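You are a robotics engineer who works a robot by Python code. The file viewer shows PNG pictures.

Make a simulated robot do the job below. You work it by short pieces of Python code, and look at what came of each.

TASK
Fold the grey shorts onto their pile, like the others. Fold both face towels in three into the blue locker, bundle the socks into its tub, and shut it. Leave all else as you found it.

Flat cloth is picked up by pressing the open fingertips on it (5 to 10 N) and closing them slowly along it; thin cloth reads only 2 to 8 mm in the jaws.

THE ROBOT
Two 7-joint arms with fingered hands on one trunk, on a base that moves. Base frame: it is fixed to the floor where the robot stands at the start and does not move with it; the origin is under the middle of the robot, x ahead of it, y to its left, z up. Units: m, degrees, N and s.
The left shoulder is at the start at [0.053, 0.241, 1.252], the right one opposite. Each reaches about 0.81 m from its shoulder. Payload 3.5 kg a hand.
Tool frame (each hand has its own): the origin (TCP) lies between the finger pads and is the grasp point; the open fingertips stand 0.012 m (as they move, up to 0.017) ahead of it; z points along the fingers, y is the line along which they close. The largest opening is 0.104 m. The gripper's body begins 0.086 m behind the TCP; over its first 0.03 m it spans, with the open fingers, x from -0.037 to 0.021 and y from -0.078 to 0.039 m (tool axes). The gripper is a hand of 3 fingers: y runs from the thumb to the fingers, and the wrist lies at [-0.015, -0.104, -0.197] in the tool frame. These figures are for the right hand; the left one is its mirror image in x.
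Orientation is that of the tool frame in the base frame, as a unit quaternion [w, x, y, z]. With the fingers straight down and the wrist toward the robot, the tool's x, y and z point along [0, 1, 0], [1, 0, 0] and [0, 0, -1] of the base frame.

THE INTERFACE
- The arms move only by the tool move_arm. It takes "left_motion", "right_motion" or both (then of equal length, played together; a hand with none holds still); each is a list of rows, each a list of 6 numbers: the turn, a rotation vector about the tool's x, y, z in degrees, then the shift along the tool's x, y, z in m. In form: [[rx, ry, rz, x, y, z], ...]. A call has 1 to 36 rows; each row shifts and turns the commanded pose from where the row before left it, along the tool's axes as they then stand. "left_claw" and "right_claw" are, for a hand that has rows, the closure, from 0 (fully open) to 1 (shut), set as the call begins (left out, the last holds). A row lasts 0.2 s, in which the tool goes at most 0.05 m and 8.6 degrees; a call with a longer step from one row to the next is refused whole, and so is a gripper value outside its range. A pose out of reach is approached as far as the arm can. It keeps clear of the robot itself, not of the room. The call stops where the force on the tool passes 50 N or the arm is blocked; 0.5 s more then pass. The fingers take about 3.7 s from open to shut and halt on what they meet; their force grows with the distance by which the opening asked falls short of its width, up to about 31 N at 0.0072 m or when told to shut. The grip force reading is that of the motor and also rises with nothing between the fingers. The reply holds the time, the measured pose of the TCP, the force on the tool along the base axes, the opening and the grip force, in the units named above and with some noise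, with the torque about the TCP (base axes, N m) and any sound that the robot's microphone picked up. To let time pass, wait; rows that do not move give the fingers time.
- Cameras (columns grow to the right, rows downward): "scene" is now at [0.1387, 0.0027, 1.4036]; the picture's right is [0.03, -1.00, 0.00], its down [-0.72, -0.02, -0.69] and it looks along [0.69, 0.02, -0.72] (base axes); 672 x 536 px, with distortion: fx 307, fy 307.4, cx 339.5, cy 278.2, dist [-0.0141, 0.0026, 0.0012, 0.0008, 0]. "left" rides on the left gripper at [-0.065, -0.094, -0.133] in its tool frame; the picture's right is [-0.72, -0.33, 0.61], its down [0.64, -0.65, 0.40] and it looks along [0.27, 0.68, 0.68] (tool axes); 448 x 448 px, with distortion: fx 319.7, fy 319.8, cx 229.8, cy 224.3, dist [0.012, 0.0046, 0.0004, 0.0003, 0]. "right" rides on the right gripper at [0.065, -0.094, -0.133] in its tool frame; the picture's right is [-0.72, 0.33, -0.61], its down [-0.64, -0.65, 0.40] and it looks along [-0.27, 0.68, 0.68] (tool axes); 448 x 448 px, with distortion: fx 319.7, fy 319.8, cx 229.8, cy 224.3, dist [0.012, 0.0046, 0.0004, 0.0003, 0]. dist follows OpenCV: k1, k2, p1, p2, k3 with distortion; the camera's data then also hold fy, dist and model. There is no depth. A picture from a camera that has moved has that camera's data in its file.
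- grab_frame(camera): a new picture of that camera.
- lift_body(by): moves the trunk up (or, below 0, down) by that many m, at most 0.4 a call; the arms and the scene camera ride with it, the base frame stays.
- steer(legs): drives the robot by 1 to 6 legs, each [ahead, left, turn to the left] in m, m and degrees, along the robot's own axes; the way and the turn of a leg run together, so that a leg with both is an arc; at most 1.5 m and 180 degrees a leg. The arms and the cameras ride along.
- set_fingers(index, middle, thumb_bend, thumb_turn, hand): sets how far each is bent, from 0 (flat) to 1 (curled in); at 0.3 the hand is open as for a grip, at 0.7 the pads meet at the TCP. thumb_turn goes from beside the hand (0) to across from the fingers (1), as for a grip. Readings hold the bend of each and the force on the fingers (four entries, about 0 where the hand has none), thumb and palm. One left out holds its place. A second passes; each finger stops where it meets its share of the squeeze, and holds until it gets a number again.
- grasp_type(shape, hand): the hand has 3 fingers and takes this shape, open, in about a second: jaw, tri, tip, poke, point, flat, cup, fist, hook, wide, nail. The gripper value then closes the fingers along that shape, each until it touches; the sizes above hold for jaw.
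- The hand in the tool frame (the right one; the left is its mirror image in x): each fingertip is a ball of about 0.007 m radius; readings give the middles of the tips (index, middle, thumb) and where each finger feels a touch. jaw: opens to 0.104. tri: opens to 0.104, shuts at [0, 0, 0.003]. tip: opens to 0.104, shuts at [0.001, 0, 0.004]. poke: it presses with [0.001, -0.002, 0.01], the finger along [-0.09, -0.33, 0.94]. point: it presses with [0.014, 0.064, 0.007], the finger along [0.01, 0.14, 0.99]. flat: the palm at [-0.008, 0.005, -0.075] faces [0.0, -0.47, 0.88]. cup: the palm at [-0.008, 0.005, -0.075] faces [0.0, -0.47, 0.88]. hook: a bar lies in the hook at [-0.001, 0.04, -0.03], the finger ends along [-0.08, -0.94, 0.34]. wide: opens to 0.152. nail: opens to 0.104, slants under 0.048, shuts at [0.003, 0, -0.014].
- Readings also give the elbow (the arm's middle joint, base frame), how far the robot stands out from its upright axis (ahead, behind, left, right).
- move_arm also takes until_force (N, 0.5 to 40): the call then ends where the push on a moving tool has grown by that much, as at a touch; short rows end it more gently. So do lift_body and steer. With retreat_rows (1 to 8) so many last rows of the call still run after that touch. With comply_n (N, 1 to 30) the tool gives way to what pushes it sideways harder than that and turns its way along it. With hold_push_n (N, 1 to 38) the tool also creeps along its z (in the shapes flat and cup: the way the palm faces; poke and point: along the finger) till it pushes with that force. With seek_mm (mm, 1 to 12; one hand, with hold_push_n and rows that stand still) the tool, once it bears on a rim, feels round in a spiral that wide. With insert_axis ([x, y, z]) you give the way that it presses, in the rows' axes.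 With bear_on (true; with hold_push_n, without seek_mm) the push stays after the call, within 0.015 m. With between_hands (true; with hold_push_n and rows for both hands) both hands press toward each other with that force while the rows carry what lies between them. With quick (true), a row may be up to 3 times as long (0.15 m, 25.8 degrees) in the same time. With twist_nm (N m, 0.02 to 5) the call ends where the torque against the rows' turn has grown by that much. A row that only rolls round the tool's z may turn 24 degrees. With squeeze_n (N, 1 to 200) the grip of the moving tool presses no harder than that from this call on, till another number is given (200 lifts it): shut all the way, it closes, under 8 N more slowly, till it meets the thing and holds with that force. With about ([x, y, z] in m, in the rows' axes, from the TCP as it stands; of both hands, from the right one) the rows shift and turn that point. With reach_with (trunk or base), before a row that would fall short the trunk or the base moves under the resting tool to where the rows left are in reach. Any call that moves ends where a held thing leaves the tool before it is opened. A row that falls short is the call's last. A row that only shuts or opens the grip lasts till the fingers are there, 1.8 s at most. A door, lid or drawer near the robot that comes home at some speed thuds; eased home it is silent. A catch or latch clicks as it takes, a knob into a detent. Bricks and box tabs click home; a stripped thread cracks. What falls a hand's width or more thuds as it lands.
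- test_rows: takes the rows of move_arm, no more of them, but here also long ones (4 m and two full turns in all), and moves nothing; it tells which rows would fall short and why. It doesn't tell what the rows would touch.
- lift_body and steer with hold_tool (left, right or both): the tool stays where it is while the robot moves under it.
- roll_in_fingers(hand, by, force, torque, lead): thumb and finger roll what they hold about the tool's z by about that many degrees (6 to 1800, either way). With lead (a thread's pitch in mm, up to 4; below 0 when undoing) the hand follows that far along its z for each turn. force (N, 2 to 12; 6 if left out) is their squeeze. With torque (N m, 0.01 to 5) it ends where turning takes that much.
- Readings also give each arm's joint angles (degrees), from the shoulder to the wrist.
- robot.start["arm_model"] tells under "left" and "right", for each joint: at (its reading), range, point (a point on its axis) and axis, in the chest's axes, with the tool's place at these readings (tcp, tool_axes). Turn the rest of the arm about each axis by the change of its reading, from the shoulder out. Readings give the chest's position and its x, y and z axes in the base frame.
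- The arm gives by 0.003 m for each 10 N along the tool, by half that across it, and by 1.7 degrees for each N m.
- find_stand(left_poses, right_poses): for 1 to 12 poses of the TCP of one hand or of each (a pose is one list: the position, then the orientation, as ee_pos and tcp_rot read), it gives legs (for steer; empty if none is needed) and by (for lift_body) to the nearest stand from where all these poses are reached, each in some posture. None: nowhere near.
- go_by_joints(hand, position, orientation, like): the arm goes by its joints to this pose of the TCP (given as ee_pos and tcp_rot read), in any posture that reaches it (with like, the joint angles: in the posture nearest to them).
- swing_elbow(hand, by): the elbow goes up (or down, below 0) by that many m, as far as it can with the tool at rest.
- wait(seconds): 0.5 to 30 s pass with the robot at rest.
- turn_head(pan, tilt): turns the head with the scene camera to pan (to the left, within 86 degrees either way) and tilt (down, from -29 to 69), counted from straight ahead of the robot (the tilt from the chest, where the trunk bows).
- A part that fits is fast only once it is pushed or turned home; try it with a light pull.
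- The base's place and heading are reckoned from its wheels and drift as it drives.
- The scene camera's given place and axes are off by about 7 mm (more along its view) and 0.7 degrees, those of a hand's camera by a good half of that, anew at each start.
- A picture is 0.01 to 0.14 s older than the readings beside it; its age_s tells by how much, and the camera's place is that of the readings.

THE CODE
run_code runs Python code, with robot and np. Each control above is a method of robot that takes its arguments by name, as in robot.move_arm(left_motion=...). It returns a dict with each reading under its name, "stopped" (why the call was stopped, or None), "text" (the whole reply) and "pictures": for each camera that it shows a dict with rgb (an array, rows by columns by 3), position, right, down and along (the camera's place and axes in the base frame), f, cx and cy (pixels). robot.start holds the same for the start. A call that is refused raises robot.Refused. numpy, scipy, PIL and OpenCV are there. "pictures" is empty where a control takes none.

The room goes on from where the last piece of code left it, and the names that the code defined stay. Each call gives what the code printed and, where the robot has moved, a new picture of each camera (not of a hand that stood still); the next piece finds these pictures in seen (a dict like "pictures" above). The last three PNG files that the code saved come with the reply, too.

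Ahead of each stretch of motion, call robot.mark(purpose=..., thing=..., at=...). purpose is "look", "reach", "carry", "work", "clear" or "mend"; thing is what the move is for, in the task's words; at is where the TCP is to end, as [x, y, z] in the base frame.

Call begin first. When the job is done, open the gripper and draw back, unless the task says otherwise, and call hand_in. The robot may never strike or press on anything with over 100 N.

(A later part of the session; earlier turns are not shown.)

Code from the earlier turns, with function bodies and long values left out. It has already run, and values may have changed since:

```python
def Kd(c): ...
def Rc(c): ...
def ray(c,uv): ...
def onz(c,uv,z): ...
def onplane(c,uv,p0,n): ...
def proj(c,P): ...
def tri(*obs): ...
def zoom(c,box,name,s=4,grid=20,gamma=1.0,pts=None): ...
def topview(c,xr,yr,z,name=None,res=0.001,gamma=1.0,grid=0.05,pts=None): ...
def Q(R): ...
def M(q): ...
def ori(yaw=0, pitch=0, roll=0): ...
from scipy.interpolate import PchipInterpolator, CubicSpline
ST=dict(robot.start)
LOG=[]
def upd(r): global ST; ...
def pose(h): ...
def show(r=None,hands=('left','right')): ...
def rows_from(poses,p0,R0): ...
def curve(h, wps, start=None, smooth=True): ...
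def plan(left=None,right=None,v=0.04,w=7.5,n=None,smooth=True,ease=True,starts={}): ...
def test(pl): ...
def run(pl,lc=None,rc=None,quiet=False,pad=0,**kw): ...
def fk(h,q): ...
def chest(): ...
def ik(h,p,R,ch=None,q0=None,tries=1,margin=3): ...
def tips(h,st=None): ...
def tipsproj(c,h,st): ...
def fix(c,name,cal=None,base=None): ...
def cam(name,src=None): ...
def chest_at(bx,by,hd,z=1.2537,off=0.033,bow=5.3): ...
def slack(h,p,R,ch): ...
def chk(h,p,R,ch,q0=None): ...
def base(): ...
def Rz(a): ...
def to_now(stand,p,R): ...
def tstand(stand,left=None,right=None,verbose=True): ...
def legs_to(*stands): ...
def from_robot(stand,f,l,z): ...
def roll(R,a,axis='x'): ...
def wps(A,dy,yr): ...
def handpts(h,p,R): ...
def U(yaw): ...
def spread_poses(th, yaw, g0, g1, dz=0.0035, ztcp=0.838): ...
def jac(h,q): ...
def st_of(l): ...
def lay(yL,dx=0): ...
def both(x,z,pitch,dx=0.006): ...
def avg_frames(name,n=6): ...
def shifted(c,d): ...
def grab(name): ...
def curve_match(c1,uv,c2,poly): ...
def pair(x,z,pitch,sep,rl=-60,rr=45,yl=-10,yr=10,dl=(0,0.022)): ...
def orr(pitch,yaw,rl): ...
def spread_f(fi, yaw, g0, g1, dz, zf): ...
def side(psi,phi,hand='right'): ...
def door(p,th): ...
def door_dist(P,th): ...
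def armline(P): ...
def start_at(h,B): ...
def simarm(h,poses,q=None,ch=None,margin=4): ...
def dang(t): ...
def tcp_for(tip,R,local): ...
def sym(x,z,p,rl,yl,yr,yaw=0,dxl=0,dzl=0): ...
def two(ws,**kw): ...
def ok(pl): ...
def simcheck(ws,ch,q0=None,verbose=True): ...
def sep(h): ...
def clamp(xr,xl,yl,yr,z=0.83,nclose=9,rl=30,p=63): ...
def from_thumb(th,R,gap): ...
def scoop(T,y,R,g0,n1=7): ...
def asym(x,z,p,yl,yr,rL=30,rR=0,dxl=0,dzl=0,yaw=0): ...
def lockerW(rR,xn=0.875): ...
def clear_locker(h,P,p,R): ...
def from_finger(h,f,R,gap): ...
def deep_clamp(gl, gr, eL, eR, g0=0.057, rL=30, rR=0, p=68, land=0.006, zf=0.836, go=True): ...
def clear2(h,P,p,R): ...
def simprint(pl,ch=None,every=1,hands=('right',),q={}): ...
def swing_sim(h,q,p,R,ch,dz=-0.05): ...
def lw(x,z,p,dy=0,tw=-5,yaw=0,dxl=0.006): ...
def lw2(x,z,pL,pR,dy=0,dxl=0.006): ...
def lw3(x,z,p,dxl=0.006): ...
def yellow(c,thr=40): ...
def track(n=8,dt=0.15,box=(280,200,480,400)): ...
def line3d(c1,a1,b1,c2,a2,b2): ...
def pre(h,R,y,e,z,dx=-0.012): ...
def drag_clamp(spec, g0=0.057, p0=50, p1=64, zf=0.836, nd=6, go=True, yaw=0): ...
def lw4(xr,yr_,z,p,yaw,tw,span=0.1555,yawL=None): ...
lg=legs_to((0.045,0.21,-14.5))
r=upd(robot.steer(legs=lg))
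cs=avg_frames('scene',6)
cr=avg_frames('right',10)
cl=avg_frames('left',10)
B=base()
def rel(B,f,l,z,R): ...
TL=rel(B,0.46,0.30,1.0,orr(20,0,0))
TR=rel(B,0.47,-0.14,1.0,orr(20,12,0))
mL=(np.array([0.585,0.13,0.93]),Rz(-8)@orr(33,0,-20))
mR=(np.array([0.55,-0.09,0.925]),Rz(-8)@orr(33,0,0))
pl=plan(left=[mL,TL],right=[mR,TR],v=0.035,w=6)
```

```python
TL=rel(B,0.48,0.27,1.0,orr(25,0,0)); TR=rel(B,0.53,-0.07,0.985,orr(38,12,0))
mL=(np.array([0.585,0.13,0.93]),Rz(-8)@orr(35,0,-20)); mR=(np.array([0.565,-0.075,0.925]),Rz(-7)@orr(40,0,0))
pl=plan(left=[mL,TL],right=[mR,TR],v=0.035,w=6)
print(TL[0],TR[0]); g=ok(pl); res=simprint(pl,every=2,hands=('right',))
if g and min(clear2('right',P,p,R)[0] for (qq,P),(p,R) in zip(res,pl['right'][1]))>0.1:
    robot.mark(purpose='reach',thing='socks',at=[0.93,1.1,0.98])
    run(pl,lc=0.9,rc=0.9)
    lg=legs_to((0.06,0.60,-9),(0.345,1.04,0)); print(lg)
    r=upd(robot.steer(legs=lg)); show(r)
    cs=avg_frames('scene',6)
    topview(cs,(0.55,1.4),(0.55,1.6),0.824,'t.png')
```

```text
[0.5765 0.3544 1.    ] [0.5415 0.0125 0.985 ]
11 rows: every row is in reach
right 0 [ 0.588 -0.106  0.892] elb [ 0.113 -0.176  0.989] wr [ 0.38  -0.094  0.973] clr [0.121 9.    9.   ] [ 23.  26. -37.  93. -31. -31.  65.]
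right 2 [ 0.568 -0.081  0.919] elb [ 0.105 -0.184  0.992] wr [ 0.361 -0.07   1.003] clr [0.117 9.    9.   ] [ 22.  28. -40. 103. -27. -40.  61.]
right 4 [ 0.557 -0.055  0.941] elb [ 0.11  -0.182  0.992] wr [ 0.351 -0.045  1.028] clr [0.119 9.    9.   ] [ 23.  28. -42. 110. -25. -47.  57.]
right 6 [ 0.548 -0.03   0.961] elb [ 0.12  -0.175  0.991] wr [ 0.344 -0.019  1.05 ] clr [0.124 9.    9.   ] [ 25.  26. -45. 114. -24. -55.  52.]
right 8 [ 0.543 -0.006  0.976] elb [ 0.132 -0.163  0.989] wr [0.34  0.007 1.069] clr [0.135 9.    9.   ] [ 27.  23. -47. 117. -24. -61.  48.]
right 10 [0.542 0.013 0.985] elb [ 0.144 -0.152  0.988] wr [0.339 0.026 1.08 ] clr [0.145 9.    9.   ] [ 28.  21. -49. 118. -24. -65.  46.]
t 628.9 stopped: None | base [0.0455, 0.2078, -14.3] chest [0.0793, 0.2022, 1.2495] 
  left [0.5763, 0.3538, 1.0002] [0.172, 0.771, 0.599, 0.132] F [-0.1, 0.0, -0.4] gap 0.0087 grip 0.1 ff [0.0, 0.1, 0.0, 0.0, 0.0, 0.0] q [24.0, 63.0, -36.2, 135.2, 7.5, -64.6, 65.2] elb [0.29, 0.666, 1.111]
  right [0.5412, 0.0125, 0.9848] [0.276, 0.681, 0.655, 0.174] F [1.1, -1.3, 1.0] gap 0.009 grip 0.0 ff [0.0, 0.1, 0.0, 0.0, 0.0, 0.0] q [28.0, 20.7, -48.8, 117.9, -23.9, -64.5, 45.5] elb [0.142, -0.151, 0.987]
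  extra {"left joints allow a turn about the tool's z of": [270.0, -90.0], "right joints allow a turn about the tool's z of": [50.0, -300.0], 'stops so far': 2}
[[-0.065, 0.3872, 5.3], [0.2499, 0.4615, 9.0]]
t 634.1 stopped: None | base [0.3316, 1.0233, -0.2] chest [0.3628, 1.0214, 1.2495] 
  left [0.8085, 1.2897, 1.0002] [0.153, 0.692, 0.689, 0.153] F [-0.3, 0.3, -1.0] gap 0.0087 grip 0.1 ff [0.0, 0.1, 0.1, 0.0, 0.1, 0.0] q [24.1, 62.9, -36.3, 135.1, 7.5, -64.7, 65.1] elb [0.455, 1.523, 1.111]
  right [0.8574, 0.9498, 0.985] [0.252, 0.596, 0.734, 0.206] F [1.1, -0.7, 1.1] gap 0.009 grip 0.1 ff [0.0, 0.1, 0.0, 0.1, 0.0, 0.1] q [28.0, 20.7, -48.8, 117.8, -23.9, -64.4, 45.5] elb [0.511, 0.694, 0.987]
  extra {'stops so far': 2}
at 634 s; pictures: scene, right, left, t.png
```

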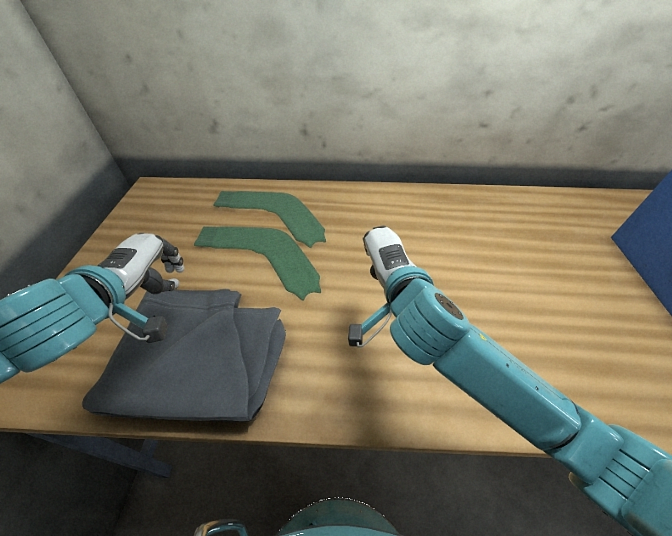

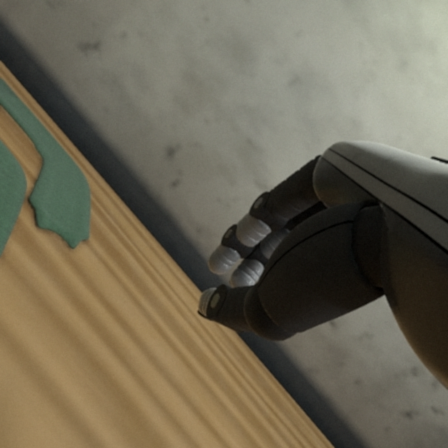

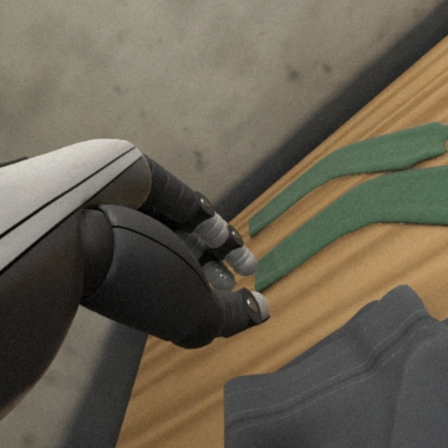

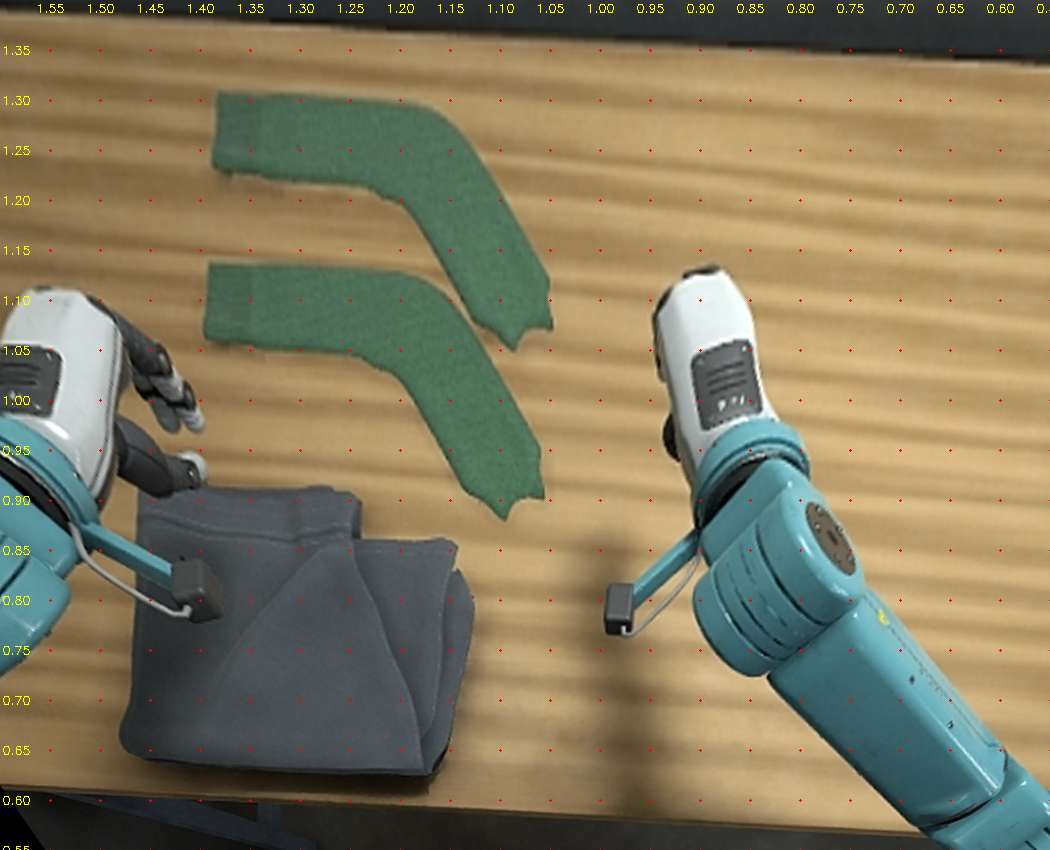

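```python
for i,s in enumerate(LOG):
    if s['chest position'][2]<1.18: print(i,s['robot x, y, heading'],s['chest position'])
print([k for k in ST.keys()])
print({k:v for k,v in ST.items() if 'stand' in k or 'out' in k})
# rigid trailing model
SA=np.array([[1.10,1.393],[1.082,1.195],[0.895,1.082]])
def sockpts(S,n=12):
    pts=[]
    for a_,b_ in ((S[0],S[1]),(S[1],S[2])):
        t=(b_-a_)/np.linalg.norm(b_-a_); nn=np.array([-t[1],t[0]])
        for u in (np.arange(n)+0.5)/n:
            for w in (-0.025,0,0.025): pts.append(a_+(b_-a_)*u+nn*w)
    return np.array(pts)
from scipy.optimize import minimize_scalar
def trail(S,path):
    P=sockpts(S)-path[0]; S0=S-path[0]; th=0; out=[]
    for i in range(1,len(path)):
        v=path[i]-path[i-1]; L=np.linalg.norm(v); R2=Rz(th)[:2,:2]; r=P@R2.T
        f=lambda w: np.linalg.norm(v/L+w*np.c_[-r[:,1],r[:,0]],axis=1).sum()
        w=minimize_scalar(f,bounds=(-15,15),method='bounded').x; th+=np.degrees(w*L)
        out.append((th,S0@Rz(th)[:2,:2].T+path[i]))
    return out
def spl(W,n=60):
    W=np.array(W,float); t=np.r_[0,np.cumsum(np.linalg.norm(np.diff(W,axis=0),axis=1))]
    return PchipInterpolator(t,W)(np.linspace(0,t[-1],n))
for W in ([[1.0,1.147],[0.975,0.95],[0.955,0.75],[0.90,0.62],[0.80,0.585],[0.71,0.58]],[[1.0,1.147],[0.975,0.95],[0.965,0.72],[0.92,0.57],[0.82,0.55],[0.71,0.565]]):
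    o=trail(SA,spl(W))
    for k in (15,25,40,58): print(round(o[k][0]),o[k][1].round(3).tolist())
SB=SA+[0.168,-0.008]
for W in ([[1.105,1.098],[0.83,0.92]],[[1.105,1.098],[0.95,0.98],[0.82,0.92]]):
    o=trail(SB,spl(W)); print(round(o[-1][0]),o[-1][1].round(3).tolist())
```

```text
3 [0.1997, 0.7879, -0.6] [0.2649, 0.79, 1.1546]
4 [0.1998, 0.7879, -0.6] [0.2653, 0.79, 1.1544]
5 [0.1998, 0.7879, -0.6] [0.2653, 0.79, 1.1544]
6 [0.3717, 1.1835, -48.4] [0.4143, 1.1375, 1.1544]
7 [0.3716, 1.1834, -48.3] [0.4132, 1.1366, 1.1539]
8 [0.3716, 1.1834, -48.3] [0.4123, 1.137, 1.154]
9 [0.3715, 1.1834, -48.3] [0.4121, 1.1369, 1.154]
10 [0.3715, 1.1834, -48.3] [0.4133, 1.1367, 1.1542]
11 [0.3716, 1.1834, -48.3] [0.4131, 1.1367, 1.1545]
12 [0.369, 0.9492, -48.4] [0.4138, 0.902, 1.1545]
13 [0.3751, 0.9486, -48.3] [0.4138, 0.9018, 1.1545]
14 [0.3652, 0.7686, -48.6] [0.4069, 0.725, 1.1554]
15 [0.3652, 0.7686, -48.6] [0.4068, 0.7251, 1.1555]
16 [0.3652, 0.7685, -48.6] [0.4069, 0.7249, 1.1554]
17 [0.3652, 0.7685, -48.6] [0.4069, 0.7248, 1.1556]
18 [0.3652, 0.7685, -48.6] [0.4068, 0.725, 1.1557]
19 [0.3652, 0.7685, -48.6] [0.4066, 0.7251, 1.1557]
20 [0.3652, 0.7685, -48.6] [0.4065, 0.7252, 1.1557]
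21 [0.3652, 0.7685, -48.6] [0.4068, 0.7248, 1.1555]
22 [0.3652, 0.7685, -48.6] [0.4069, 0.7249, 1.1555]
23 [0.3652, 0.7685, -48.6] [0.4067, 0.725, 1.1556]
24 [0.3652, 0.7685, -48.6] [0.4068, 0.7251, 1.1556]
25 [0.3652, 0.7685, -48.6] [0.4068, 0.7249, 1.1555]
26 [0.3652, 0.7685, -48.6] [0.4068, 0.7249, 1.1555]
27 [0.2416, 0.6631, -4.4] [0.3001, 0.6568, 1.1555]
28 [0.2414, 0.6629, -4.4] [0.2995, 0.6564, 1.1557]
29 [0.2414, 0.6629, -4.4] [0.2983, 0.6566, 1.1559]
30 [0.2414, 0.6629, -4.4] [0.2983, 0.6566, 1.1558]
31 [0.2414, 0.6629, -4.4] [0.2997, 0.6564, 1.1557]
['stopped', 'text', 'time', 'left_ee_pos', 'left_tcp_rot', 'left_force', 'left_torque', 'left_finger_gap', 'left_grip_force', 'left_shape', 'left_bend', 'left_finger forces', 'left_fingertips', 'left_joint angles', 'left_elbow', 'right_ee_pos', 'right_tcp_rot', 'right_force', 'right_torque', 'right_finger_gap', 'right_grip_force', 'right_shape', 'right_bend', 'right_finger forces', 'right_fingertips', 'right_joint angles', 'right_elbow', 'trunk travel left (down, up)', 'robot x, y, heading', 'stands out', 'chest position', 'chest axes', 'head pan, tilt', 'pictures', 'arm_model', "left joints allow a turn about the tool's z of", "right joints allow a turn about the tool's z of", 'left_mean force', 'right_mean force', 'left_touch', 'right_touch', 'stopped in row 6 (right hand)', 'stopped in row 4 (left hand)', 'right hand out of reach, approached as far as the arm can', 'the left forearm leant on something, up to 37 N', 'stops so far', 'stopped in row 1 (left hand)', 'the left forearm leant on something, up to 9 N', 'stopped in leg 2']
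{'stands out': [0.56, 0.24, 0.58, 0.4], "left joints allow a turn about the tool's z of": [270.0, -90.0], "right joints allow a turn about the tool's z of": [50.0, -300.0], 'right hand out of reach, approached as far as the arm can': 'row 1'}
14 [[1.013, 1.212], [1.043, 1.015], [0.889, 0.86]]
19 [[0.979, 1.088], [1.026, 0.895], [0.886, 0.728]]
16 [[0.946, 0.902], [0.981, 0.706], [0.832, 0.547]]
-22 [[0.896, 0.769], [0.804, 0.593], [0.588, 0.56]]
15 [[1.007, 1.196], [1.041, 1.0], [0.889, 0.842]]
21 [[0.974, 1.062], [1.028, 0.87], [0.895, 0.698]]
19 [[0.946, 0.852], [0.995, 0.659], [0.856, 0.49]]
-29 [[0.915, 0.733], [0.805, 0.568], [0.587, 0.558]]
-11 [[1.044, 1.171], [0.989, 0.98], [0.784, 0.904]]
-14 [[1.047, 1.159], [0.982, 0.971], [0.773, 0.907]]
at 634 s; pictures: none, as the robot has not moved
```

```python
robot.mark(purpose='reach',thing='near sock',at=[1.0,1.15,0.84])
r=upd(robot.lift_body(by=-0.085,hold_tool='left')); show(r)
Rp=orr(26,30,0)
th=np.array(ST['right_fingertips'][2]); print(th)
tg=np.array([0.995,1.146,0.842])-Rp@th
pl=plan(right=[(tg+[-0.04,-0.06,0.045],Rp),(tg,Rp)],v=0.03,w=6)
print(slack('right',tg,Rp,chest()))
if ok(pl):
    run(pl,pad=2)
    cs=avg_frames('scene',3); zoom(cs,(170,160,420,340),'s.png',4,pts=proj(cs,tips('right')))
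    print(tips('right').round(4))
```

```text
t 635.8 stopped: None | base [0.3318, 1.0237, -0.2] chest [0.3808, 1.0221, 1.1861] 
  left [0.8086, 1.2903, 1.0007] [0.153, 0.692, 0.689, 0.153] F [-0.9, 0.3, -1.1] gap 0.0087 grip 0.1 ff [0.0, 0.1, 0.0, 0.0, 0.0, 0.0] q [33.1, 66.9, -30.6, 143.2, 19.8, -73.4, 63.2] elb [0.48, 1.534, 1.074]
  right [0.8581, 0.9505, 0.9213] [0.252, 0.596, 0.734, 0.206] F [1.0, -0.7, 0.9] gap 0.009 grip 0.0 ff [0.0, 0.1, 0.1, 0.0, 0.0, 0.0] q [28.3, 21.0, -48.9, 121.2, -25.6, -65.9, 44.8] elb [0.517, 0.693, 0.918]
  extra {'left hand out of reach, approached as far as the arm can': 'row 1', 'stops so far': 2}
[-0.0004 -0.013   0.0035]
0.5718842913596435
10 rows: every row is in reach
t 639.0 stopped: None | base [0.3318, 1.0237, -0.2] chest [0.381, 1.022, 1.1857] 
  right [1.0025, 1.1516, 0.8493] [0.196, 0.487, 0.844, 0.113] F [1.1, -0.9, 1.1] gap 0.009 grip 0.0 ff [0.1, 0.1, 0.0, 0.0, 0.1, 0.0] q [68.7, -16.3, -72.7, 35.5, 2.7, -34.6, 46.0] elb [0.65, 0.892, 1.051]
  extra {'left_mean force': [-0.57, 0.59, -0.81], 'right_mean force': [0.71, -0.96, 1.12], "right joints allow a turn about the tool's z of": [20.0, -20.0], 'stops so far': 2}
[[1.0109 1.1625 0.8494]
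 [1.0182 1.1483 0.8534]
 [0.9941 1.1447 0.8413]]
at 639 s; pictures: scene, right, s.png
```

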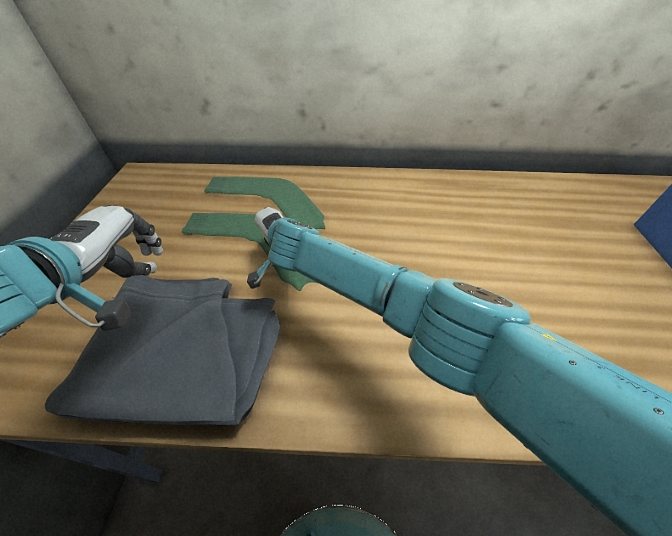

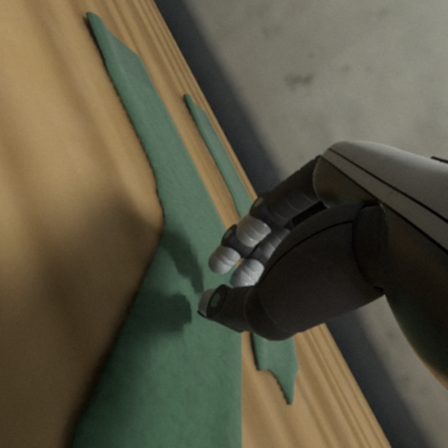

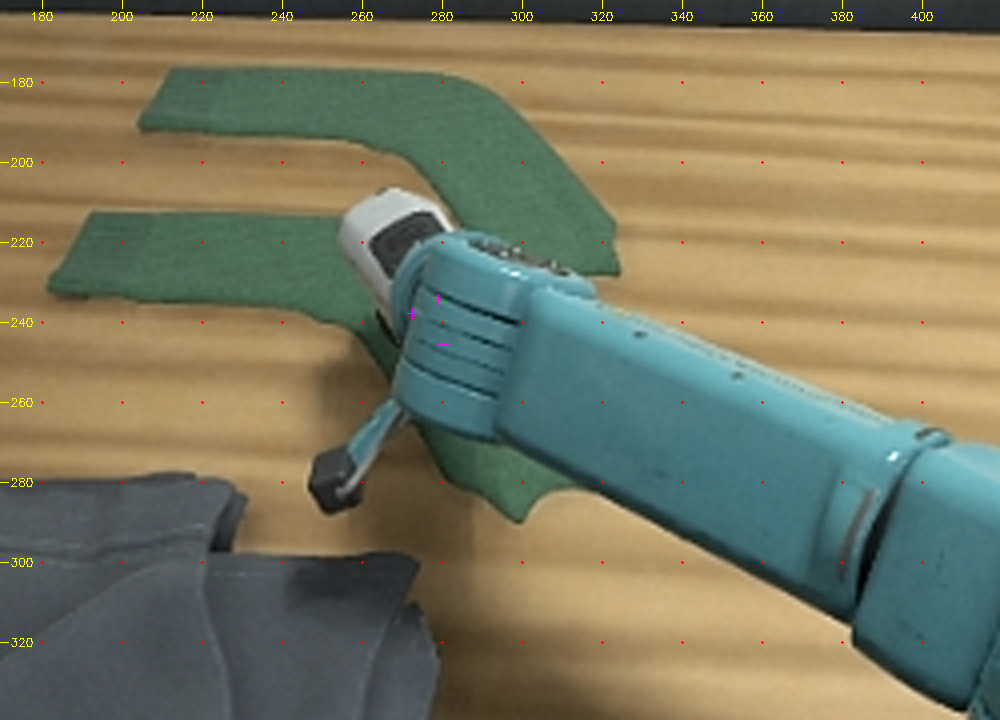

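```python
robot.mark(purpose='carry',thing='near sock',at=[0.73,0.59,0.84])
r=upd(robot.move_arm(right_motion=[[0,0,0,0,0,0]]*5,hold_push_n=4)); show(r,hands=('right',)); print(tips('right').round(4))
p,R=pose('right'); t0=tips('right')[2]; off=p-t0
W=[[0.975,0.95],[0.958,0.78]]
pl=plan(right=[(np.r_[w,t0[2]]+off,R) for w in W],v=0.025)
r=run(pl,hold_push_n=4); print(tips('right').round(4))
cs=avg_frames('scene',3); topview(cs,(0.55,1.4),(0.45,1.5),0.824,'t.png')
```

```text
t 640.3 stopped: None | base [0.3318, 1.0237, -0.2] chest [0.381, 1.0221, 1.1857] 
  right [1.0048, 1.1517, 0.8456] [0.196, 0.487, 0.844, 0.113] F [0.6, -0.5, 1.3] gap 0.009 grip 0.0 ff [0.1, 0.0, 0.0, 0.0, 0.0, 0.0] q [68.9, -17.5, -72.6, 32.4, 2.5, -32.7, 46.1] elb [0.648, 0.898, 1.053]
  extra {'left_mean force': [-0.54, 0.68, -0.87], 'right_mean force': [0.84, -0.79, 1.3], "right joints allow a turn about the tool's z of": [10.0, -10.0], 'stops so far': 2}
[[1.0132 1.1626 0.8457]
 [1.0205 1.1484 0.8497]
 [0.9964 1.1448 0.8376]]
t 644.0 stopped: None | base [0.3318, 1.0237, -0.2] chest [0.3805, 1.0226, 1.1858] 
  right [0.9733, 0.7894, 0.8371] [0.197, 0.486, 0.844, 0.116] F [1.9, 1.8, 7.7] gap 0.0092 grip 0.1 ff [0.0, 0.0, 0.0, 0.0, 6.8, 0.0] q [58.6, 46.5, -69.9, 85.7, 24.6, -23.0, 31.0] elb [0.581, 0.581, 1.045]
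  extra {'right_touch': [None, None, [0.0031, -0.0148, 0.0116]], "right joints allow a turn about the tool's z of": [180.0, -10.0], 'stops so far': 2}
[[0.9816 0.8004 0.8373]
 [0.989  0.7861 0.8413]
 [0.9653 0.7834 0.8302]]
at 644 s; pictures: scene, right, t.png
```

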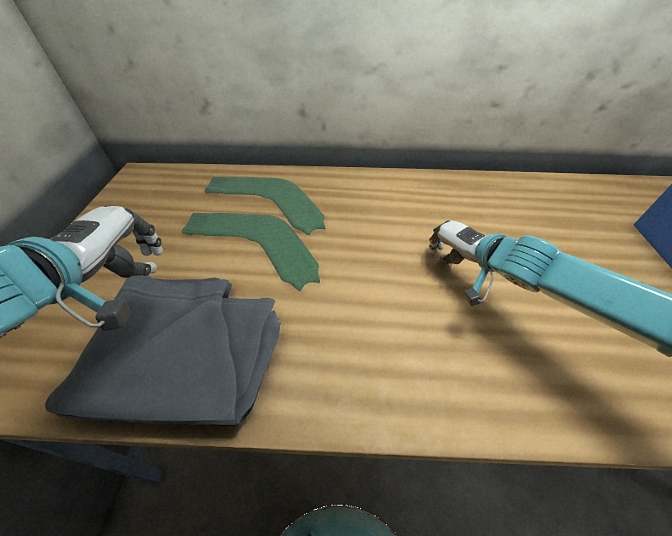

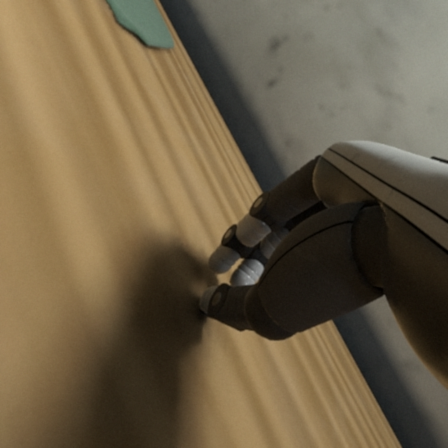

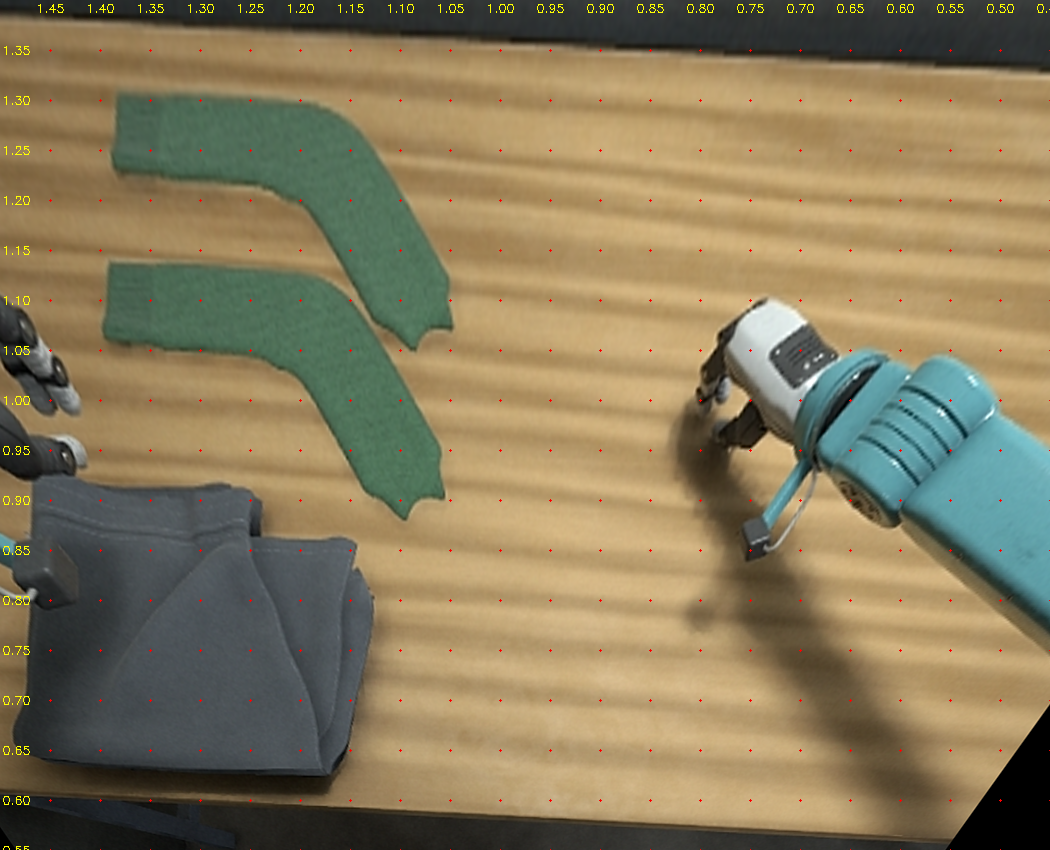

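```python
robot.mark(purpose='mend',thing='near sock',at=[1.0,1.15,0.84])
th=np.array([-0.0004,-0.013,0.0035])
tg=np.array([0.993,1.146,0.8345])-Rp@th
p,R=pose('right')
pl=plan(right=[(p+[0,0.04,0.025],Rp),(tg+[-0.006,-0.04,0.025],Rp),(tg+[0,0,0.006],Rp),(tg,Rp)],v=0.04)
if ok(pl):
    run(pl,pad=2); print(tips('right').round(4),ST['right_finger forces'])
```

```text
11 rows: every row is in reach
t 647.1 stopped: None | base [0.3318, 1.0237, -0.2] chest [0.3806, 1.0219, 1.1861] 
  right [1.0023, 1.151, 0.8375] [0.193, 0.488, 0.844, 0.11] F [0.6, -1.7, 4.6] gap 0.0095 grip 0.0 ff [0.0, 0.0, 0.0, 0.0, 0.0, 0.0] q [71.4, -17.6, -82.8, 30.6, 8.0, -31.4, 52.3] elb [0.651, 0.899, 1.06]
  extra {'left_mean force': [-0.31, 0.13, -0.72], 'right_mean force': [0.5, -1.25, 3.45], "right joints allow a turn about the tool's z of": [10.0, -10.0], 'stops so far': 2}
[[1.0107 1.1619 0.8375]
 [1.018  1.1477 0.8415]
 [0.9946 1.1442 0.8304]] [0.0, 0.0, 0.0, 0.0, 0.0, 0.0]
at 647 s; pictures: scene, right
```

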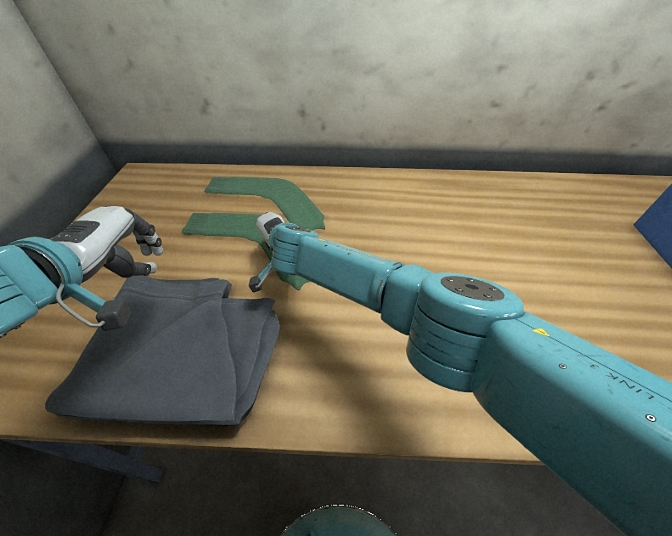

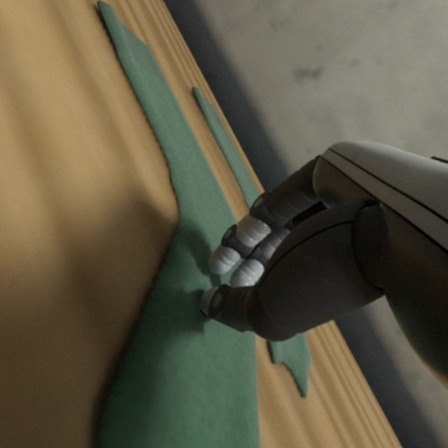

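```python
robot.mark(purpose='carry',thing='near sock',at=[0.73,0.59,0.84])
p,R=pose('right'); t0=tips('right')[2]; off=p-t0
pl=plan(right=[(np.r_[0.981,1.03,t0[2]]+off,R)],v=0.02)
r=run(pl,hold_push_n=4); print(tips('right').round(4))
cs=avg_frames('scene',3); topview(cs,(0.55,1.4),(0.45,1.5),0.824,'t.png')
```

```text
t 649.0 stopped: None | base [0.3318, 1.0237, -0.2] chest [0.3804, 1.0222, 1.1861] 
  right [0.9897, 1.0387, 0.8379] [0.194, 0.486, 0.845, 0.112] F [1.2, 0.9, 6.4] gap 0.0095 grip 0.0 ff [0.0, 0.0, 0.0, 0.0, 0.2, 0.1] q [67.3, 10.1, -80.5, 68.1, 7.0, -40.8, 51.4] elb [0.661, 0.756, 1.032]
  extra {"right joints allow a turn about the tool's z of": [70.0, -30.0], 'stops so far': 2}
[[0.998  1.0497 0.8379]
 [1.0054 1.0354 0.842 ]
 [0.9813 1.0309 0.8312]]
at 649 s; pictures: scene, right, t.png
```

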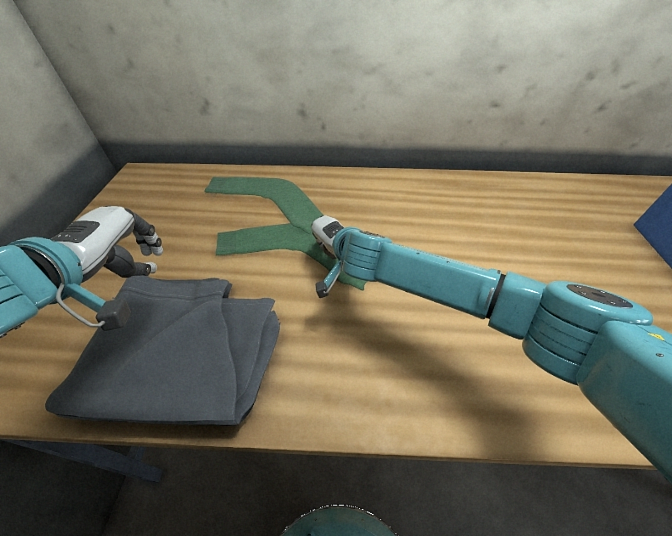

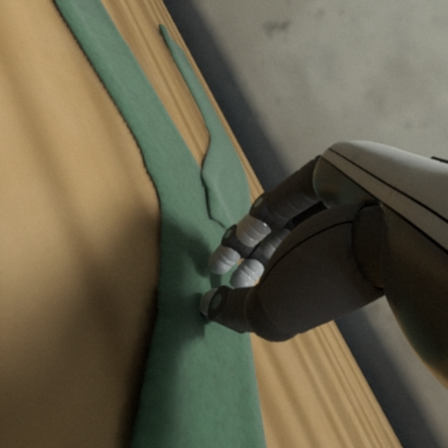

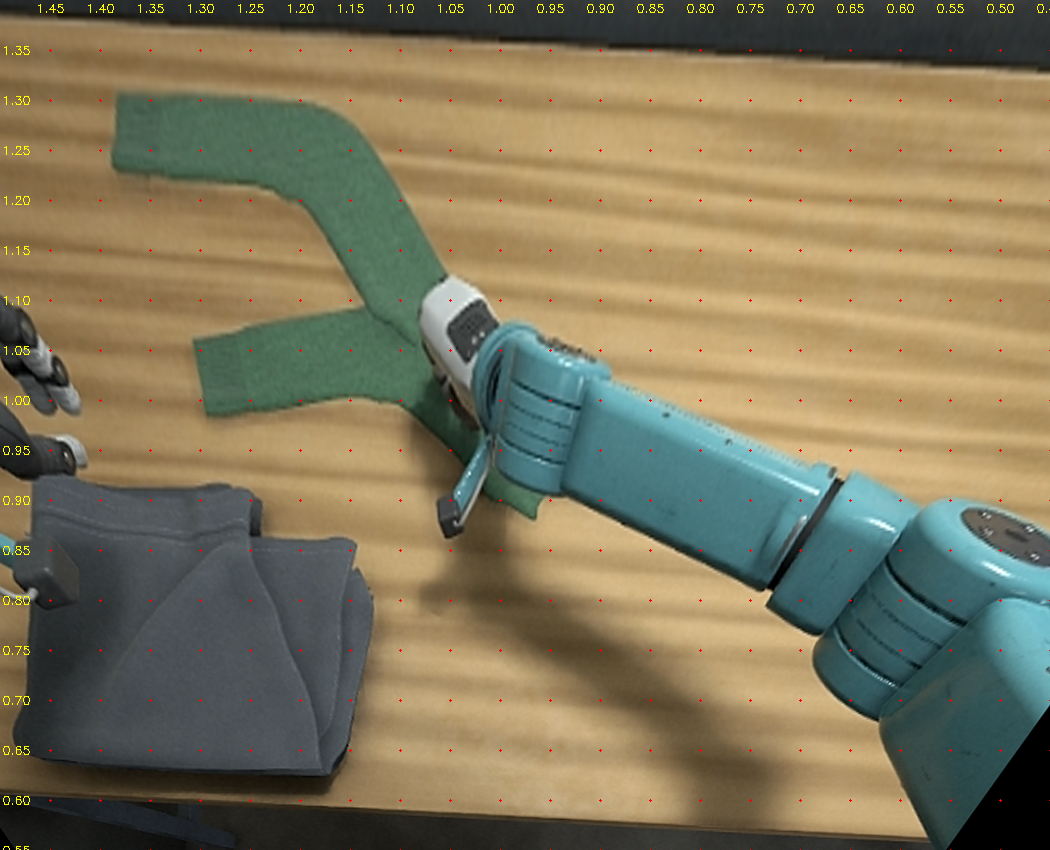

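```python
p,R=pose('right'); t0=tips('right')[2]; off=p-t0
W=[[0.962,0.92],[0.955,0.76],[0.905,0.63],[0.815,0.588],[0.735,0.585]]
pl=plan(right=[(np.r_[w,t0[2]]+off,Rp) for w in W],v=0.028)
if ok(pl):
    r=run(pl,hold_push_n=4); print(tips('right').round(4))
    cs=avg_frames('scene',3); topview(cs,(0.5,1.35),(0.4,1.5),0.824,'t.png')
```

```text
23 rows: every row is in reach
t 654.1 stopped: None | base [0.3319, 1.0237, -0.2] chest [0.3799, 1.024, 1.1863] 
  right [0.7664, 0.5937, 0.828] [0.213, 0.485, 0.84, 0.12] F [11.7, -0.8, 36.8] gap 0.0132 grip 1.3 ff [0.0, 0.0, 0.0, 0.1, 22.7, 0.0] q [-38.8, 78.0, 9.3, 106.8, 48.6, 6.4, 2.6] elb [0.376, 0.486, 1.123]
  extra {'right_touch': [None, None, [-0.0015, -0.0046, 0.0085]], "right joints allow a turn about the tool's z of": [70.0, -260.0], 'stops so far': 2}
[[0.7754 0.6055 0.8285]
 [0.7819 0.5904 0.8327]
 [0.7654 0.5889 0.83  ]]
at 654 s; pictures: scene, right, t.png
```

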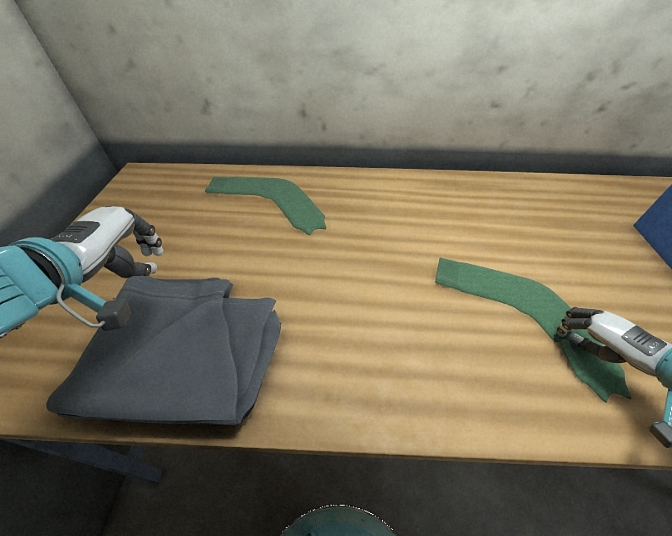

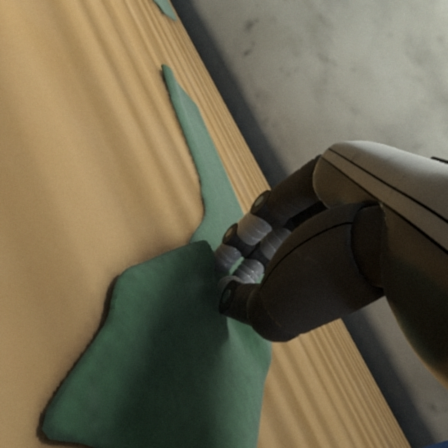

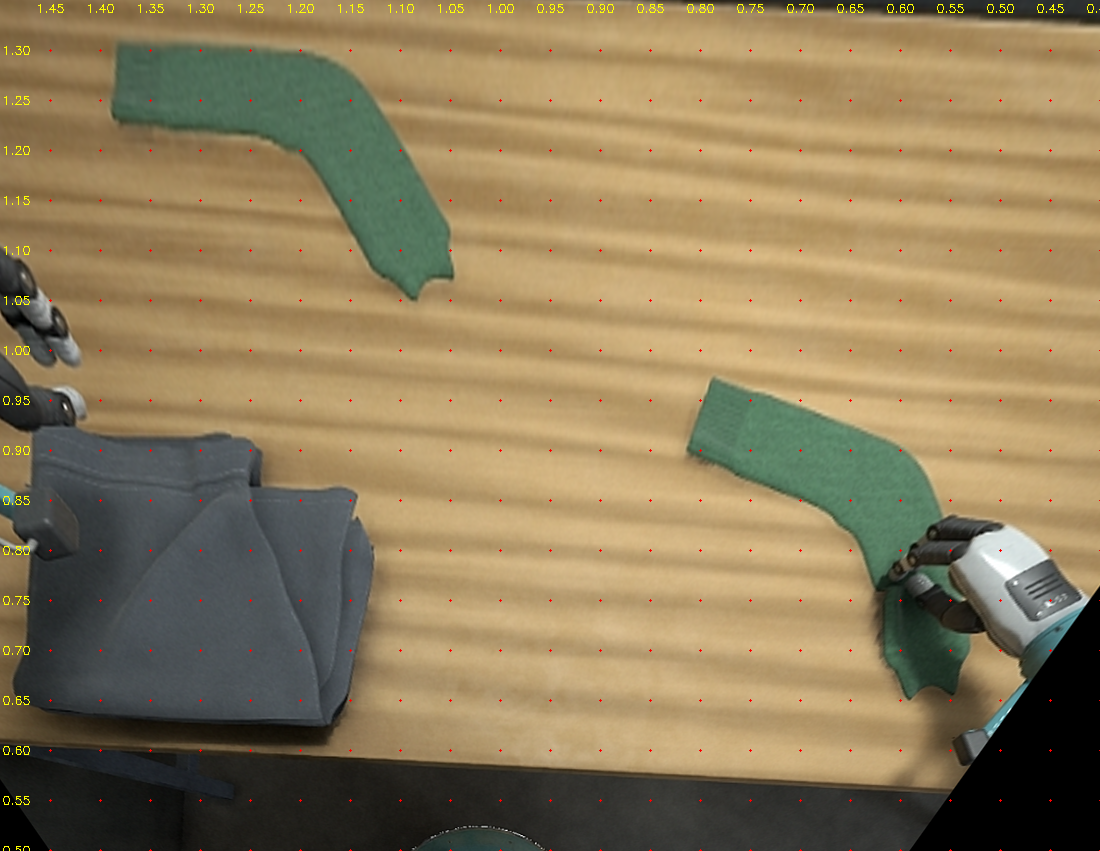

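```python
robot.mark(purpose='mend',thing='near sock',at=[0.76,0.593,0.838])
p,R=pose('right')
pl=plan(right=[(p+[-0.004,0,0.012],R)],n=3,ease=False)
r=run(pl,pad=2); print(tips('right').round(4), ST['right_fingertips'])
```

```text
t 655.8 stopped: None | base [0.3318, 1.0237, -0.2] chest [0.3803, 1.0231, 1.1862] 
  right [0.7552, 0.5928, 0.8289] [0.202, 0.489, 0.84, 0.116] F [4.0, 0.3, 16.9] gap 0.0076 grip 0.9 ff [0.0, 0.1, 0.0, 0.0, 2.8, 0.0] q [-47.7, 77.8, 17.6, 108.7, 48.2, 5.5, 3.9] elb [0.369, 0.485, 1.13]
  extra {'left_mean force': [-0.45, 0.41, -0.69], 'right_mean force': [4.0, 0.02, 16.65], 'right_touch': [None, None, [0.0034, -0.0019, 0.0083]], "right joints allow a turn about the tool's z of": [80.0, -10.0], 'stops so far': 2}
[[0.763  0.6036 0.8291]
 [0.7686 0.5876 0.8318]
 [0.7533 0.5926 0.8295]] [[0.0059, 0.0115, 0.0033], [-0.0111, 0.009, 0.0035], [0.0005, -0.0013, -0.0014]]
at 656 s; pictures: scene, right
```

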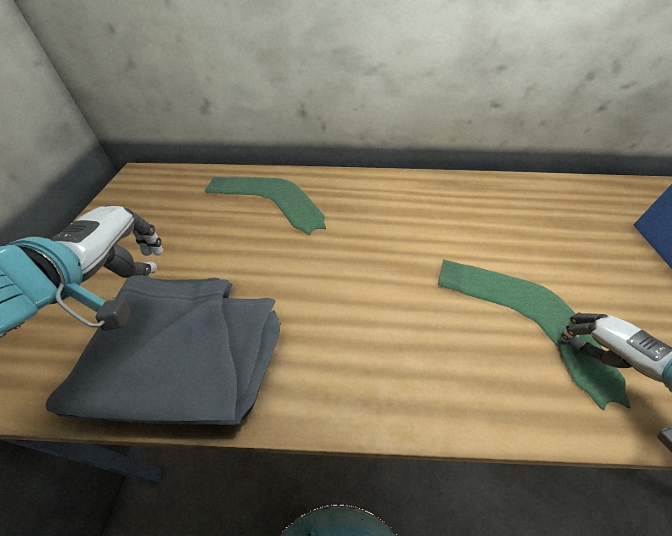

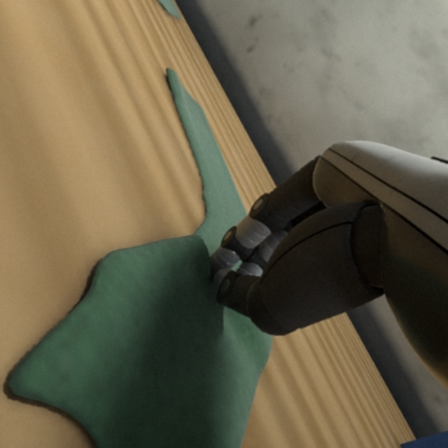

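```python
p,R=pose('right')
pl=plan(right=[(p+[-0.002,0,0.011],orr(20,28,0))],n=3,ease=False)
r=run(pl,rc=0.72,pad=2); print(tips('right').round(4), ST['right_fingertips'])
cs=avg_frames('scene',3); topview(cs,(0.5,1.05),(0.4,0.9),0.824,'t.png',res=0.0006)
```

```text
t 659.3 stopped: None | base [0.3319, 1.0237, -0.2] chest [0.3807, 1.0232, 1.1854] 
  right [0.7528, 0.59, 0.839] [0.146, 0.508, 0.845, 0.083] F [3.7, 1.3, 16.1] gap 0.0319 grip 0.1 ff [0.0, 0.0, 0.0, 0.0, 4.0, 0.1] q [-47.1, 75.7, 25.0, 111.0, -91.9, 10.6, 148.0] elb [0.362, 0.486, 1.125]
  extra {'left_mean force': [-0.38, 0.42, -0.47], 'right_mean force': [3.19, 0.86, 13.87], 'right_touch': [None, None, [0.0033, -0.0257, 0.0123]], "right joints allow a turn about the tool's z of": [0.0, 0.0], 'stops so far': 2}
[[0.7688 0.6043 0.8404]
 [0.7769 0.5902 0.8438]
 [0.7346 0.5787 0.8296]] [[0.0053, 0.0205, 0.0039], [-0.0112, 0.0216, 0.0034], [-0.0004, -0.0232, 0.0029]]
at 659 s; pictures: scene, right, t.png
```

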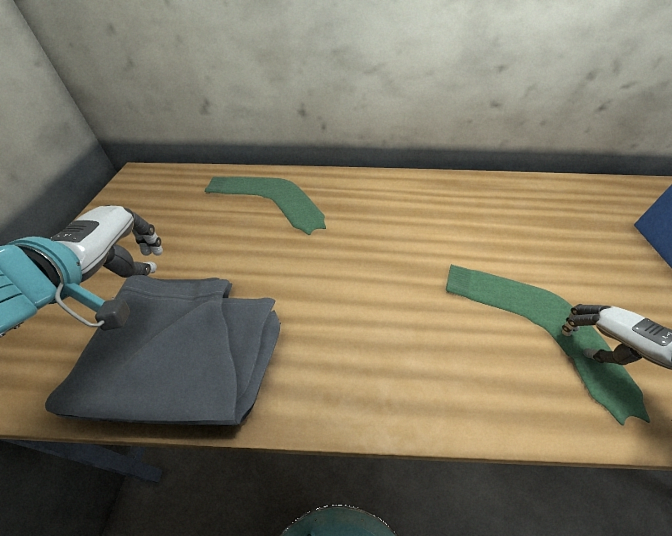

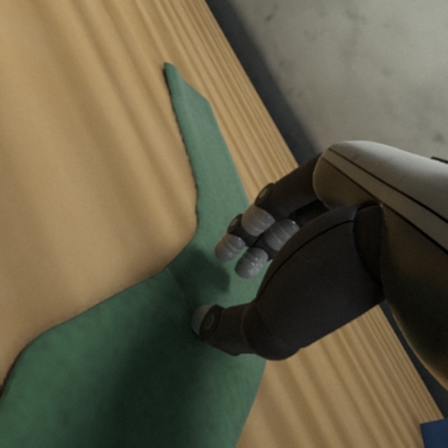

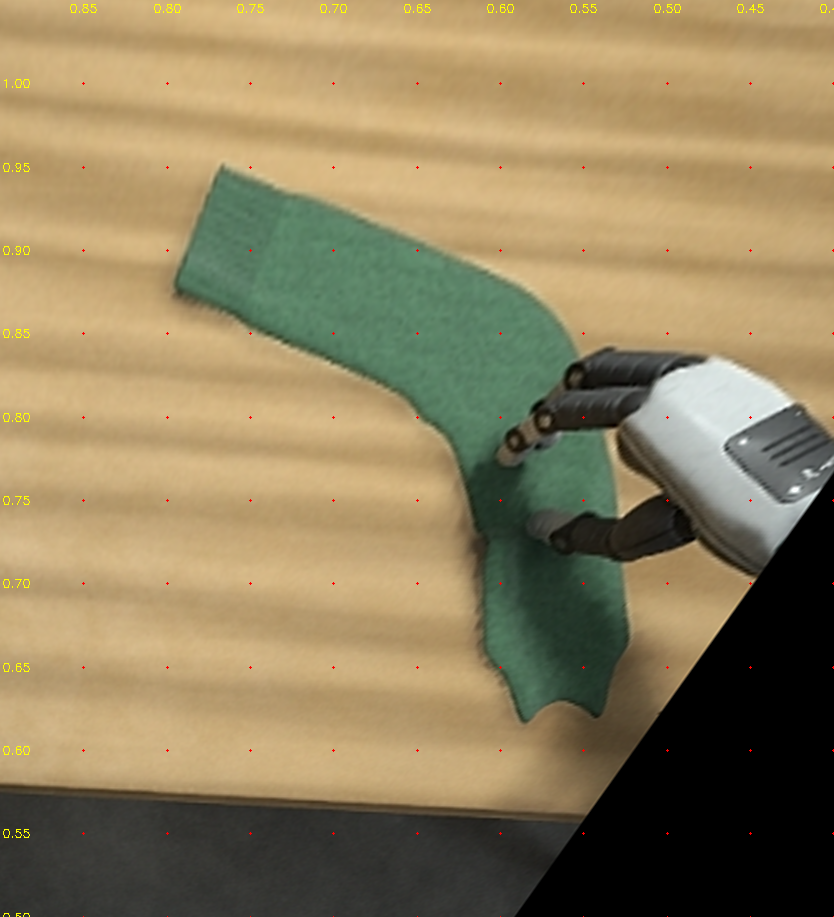

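```python
robot.mark(purpose='clear',thing='near sock',at=[0.76,0.60,0.95])
p,R=pose('right')
pl=plan(right=[(p+[0.0,0,0.04],R),(p+[0.02,0.03,0.13],orr(10,25,0))],v=0.03)
ok(pl); _=simprint(pl,every=2)
r=run(pl,rc=0.5)
```

```text
6 rows: every row is in reach
right 0 [0.753 0.59  0.853] elb [0.354 0.489 1.123] wr [0.607 0.529 1.011] clr [ 0.757  0.788 -0.316] [-48.  74.  30. 113. -94.  14. 150.]
right 2 [0.755 0.593 0.908] elb [0.345 0.49  1.124] wr [0.617 0.534 1.073] clr [ 0.759  0.792 -0.319] [-50.  71.  43. 118. -98.  29. 160.]
right 4 [0.768 0.613 0.958] elb [0.38  0.511 1.05 ] wr [0.644 0.555 1.134] clr [ 0.775  0.793 -0.337] [ -10.   62.   29.  121. -106.   62.  168.]
right 5 [0.773 0.62  0.969] elb [0.406 0.529 1.017] wr [0.652 0.562 1.148] clr [ 0.79   0.8   -0.343] [   2.   55.   25.  121. -110.   75.  168.]
t 661.1 stopped: None | base [0.3319, 1.0237, -0.2] chest [0.381, 1.0222, 1.186] 
  right [0.7706, 0.6212, 0.9615] [0.069, 0.533, 0.842, 0.047] F [0.4, -0.5, 1.1] gap 0.0549 grip 0.0 ff [0.0, 0.1, 0.0, 0.1, 0.0, 0.0] q [-10.8, 66.0, 26.9, 121.0, -104.8, 60.6, 172.1] elb [0.387, 0.501, 1.07]
  extra {"right joints allow a turn about the tool's z of": [0.0, -350.0], 'stops so far': 2}
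at 661 s; pictures: scene, right
```

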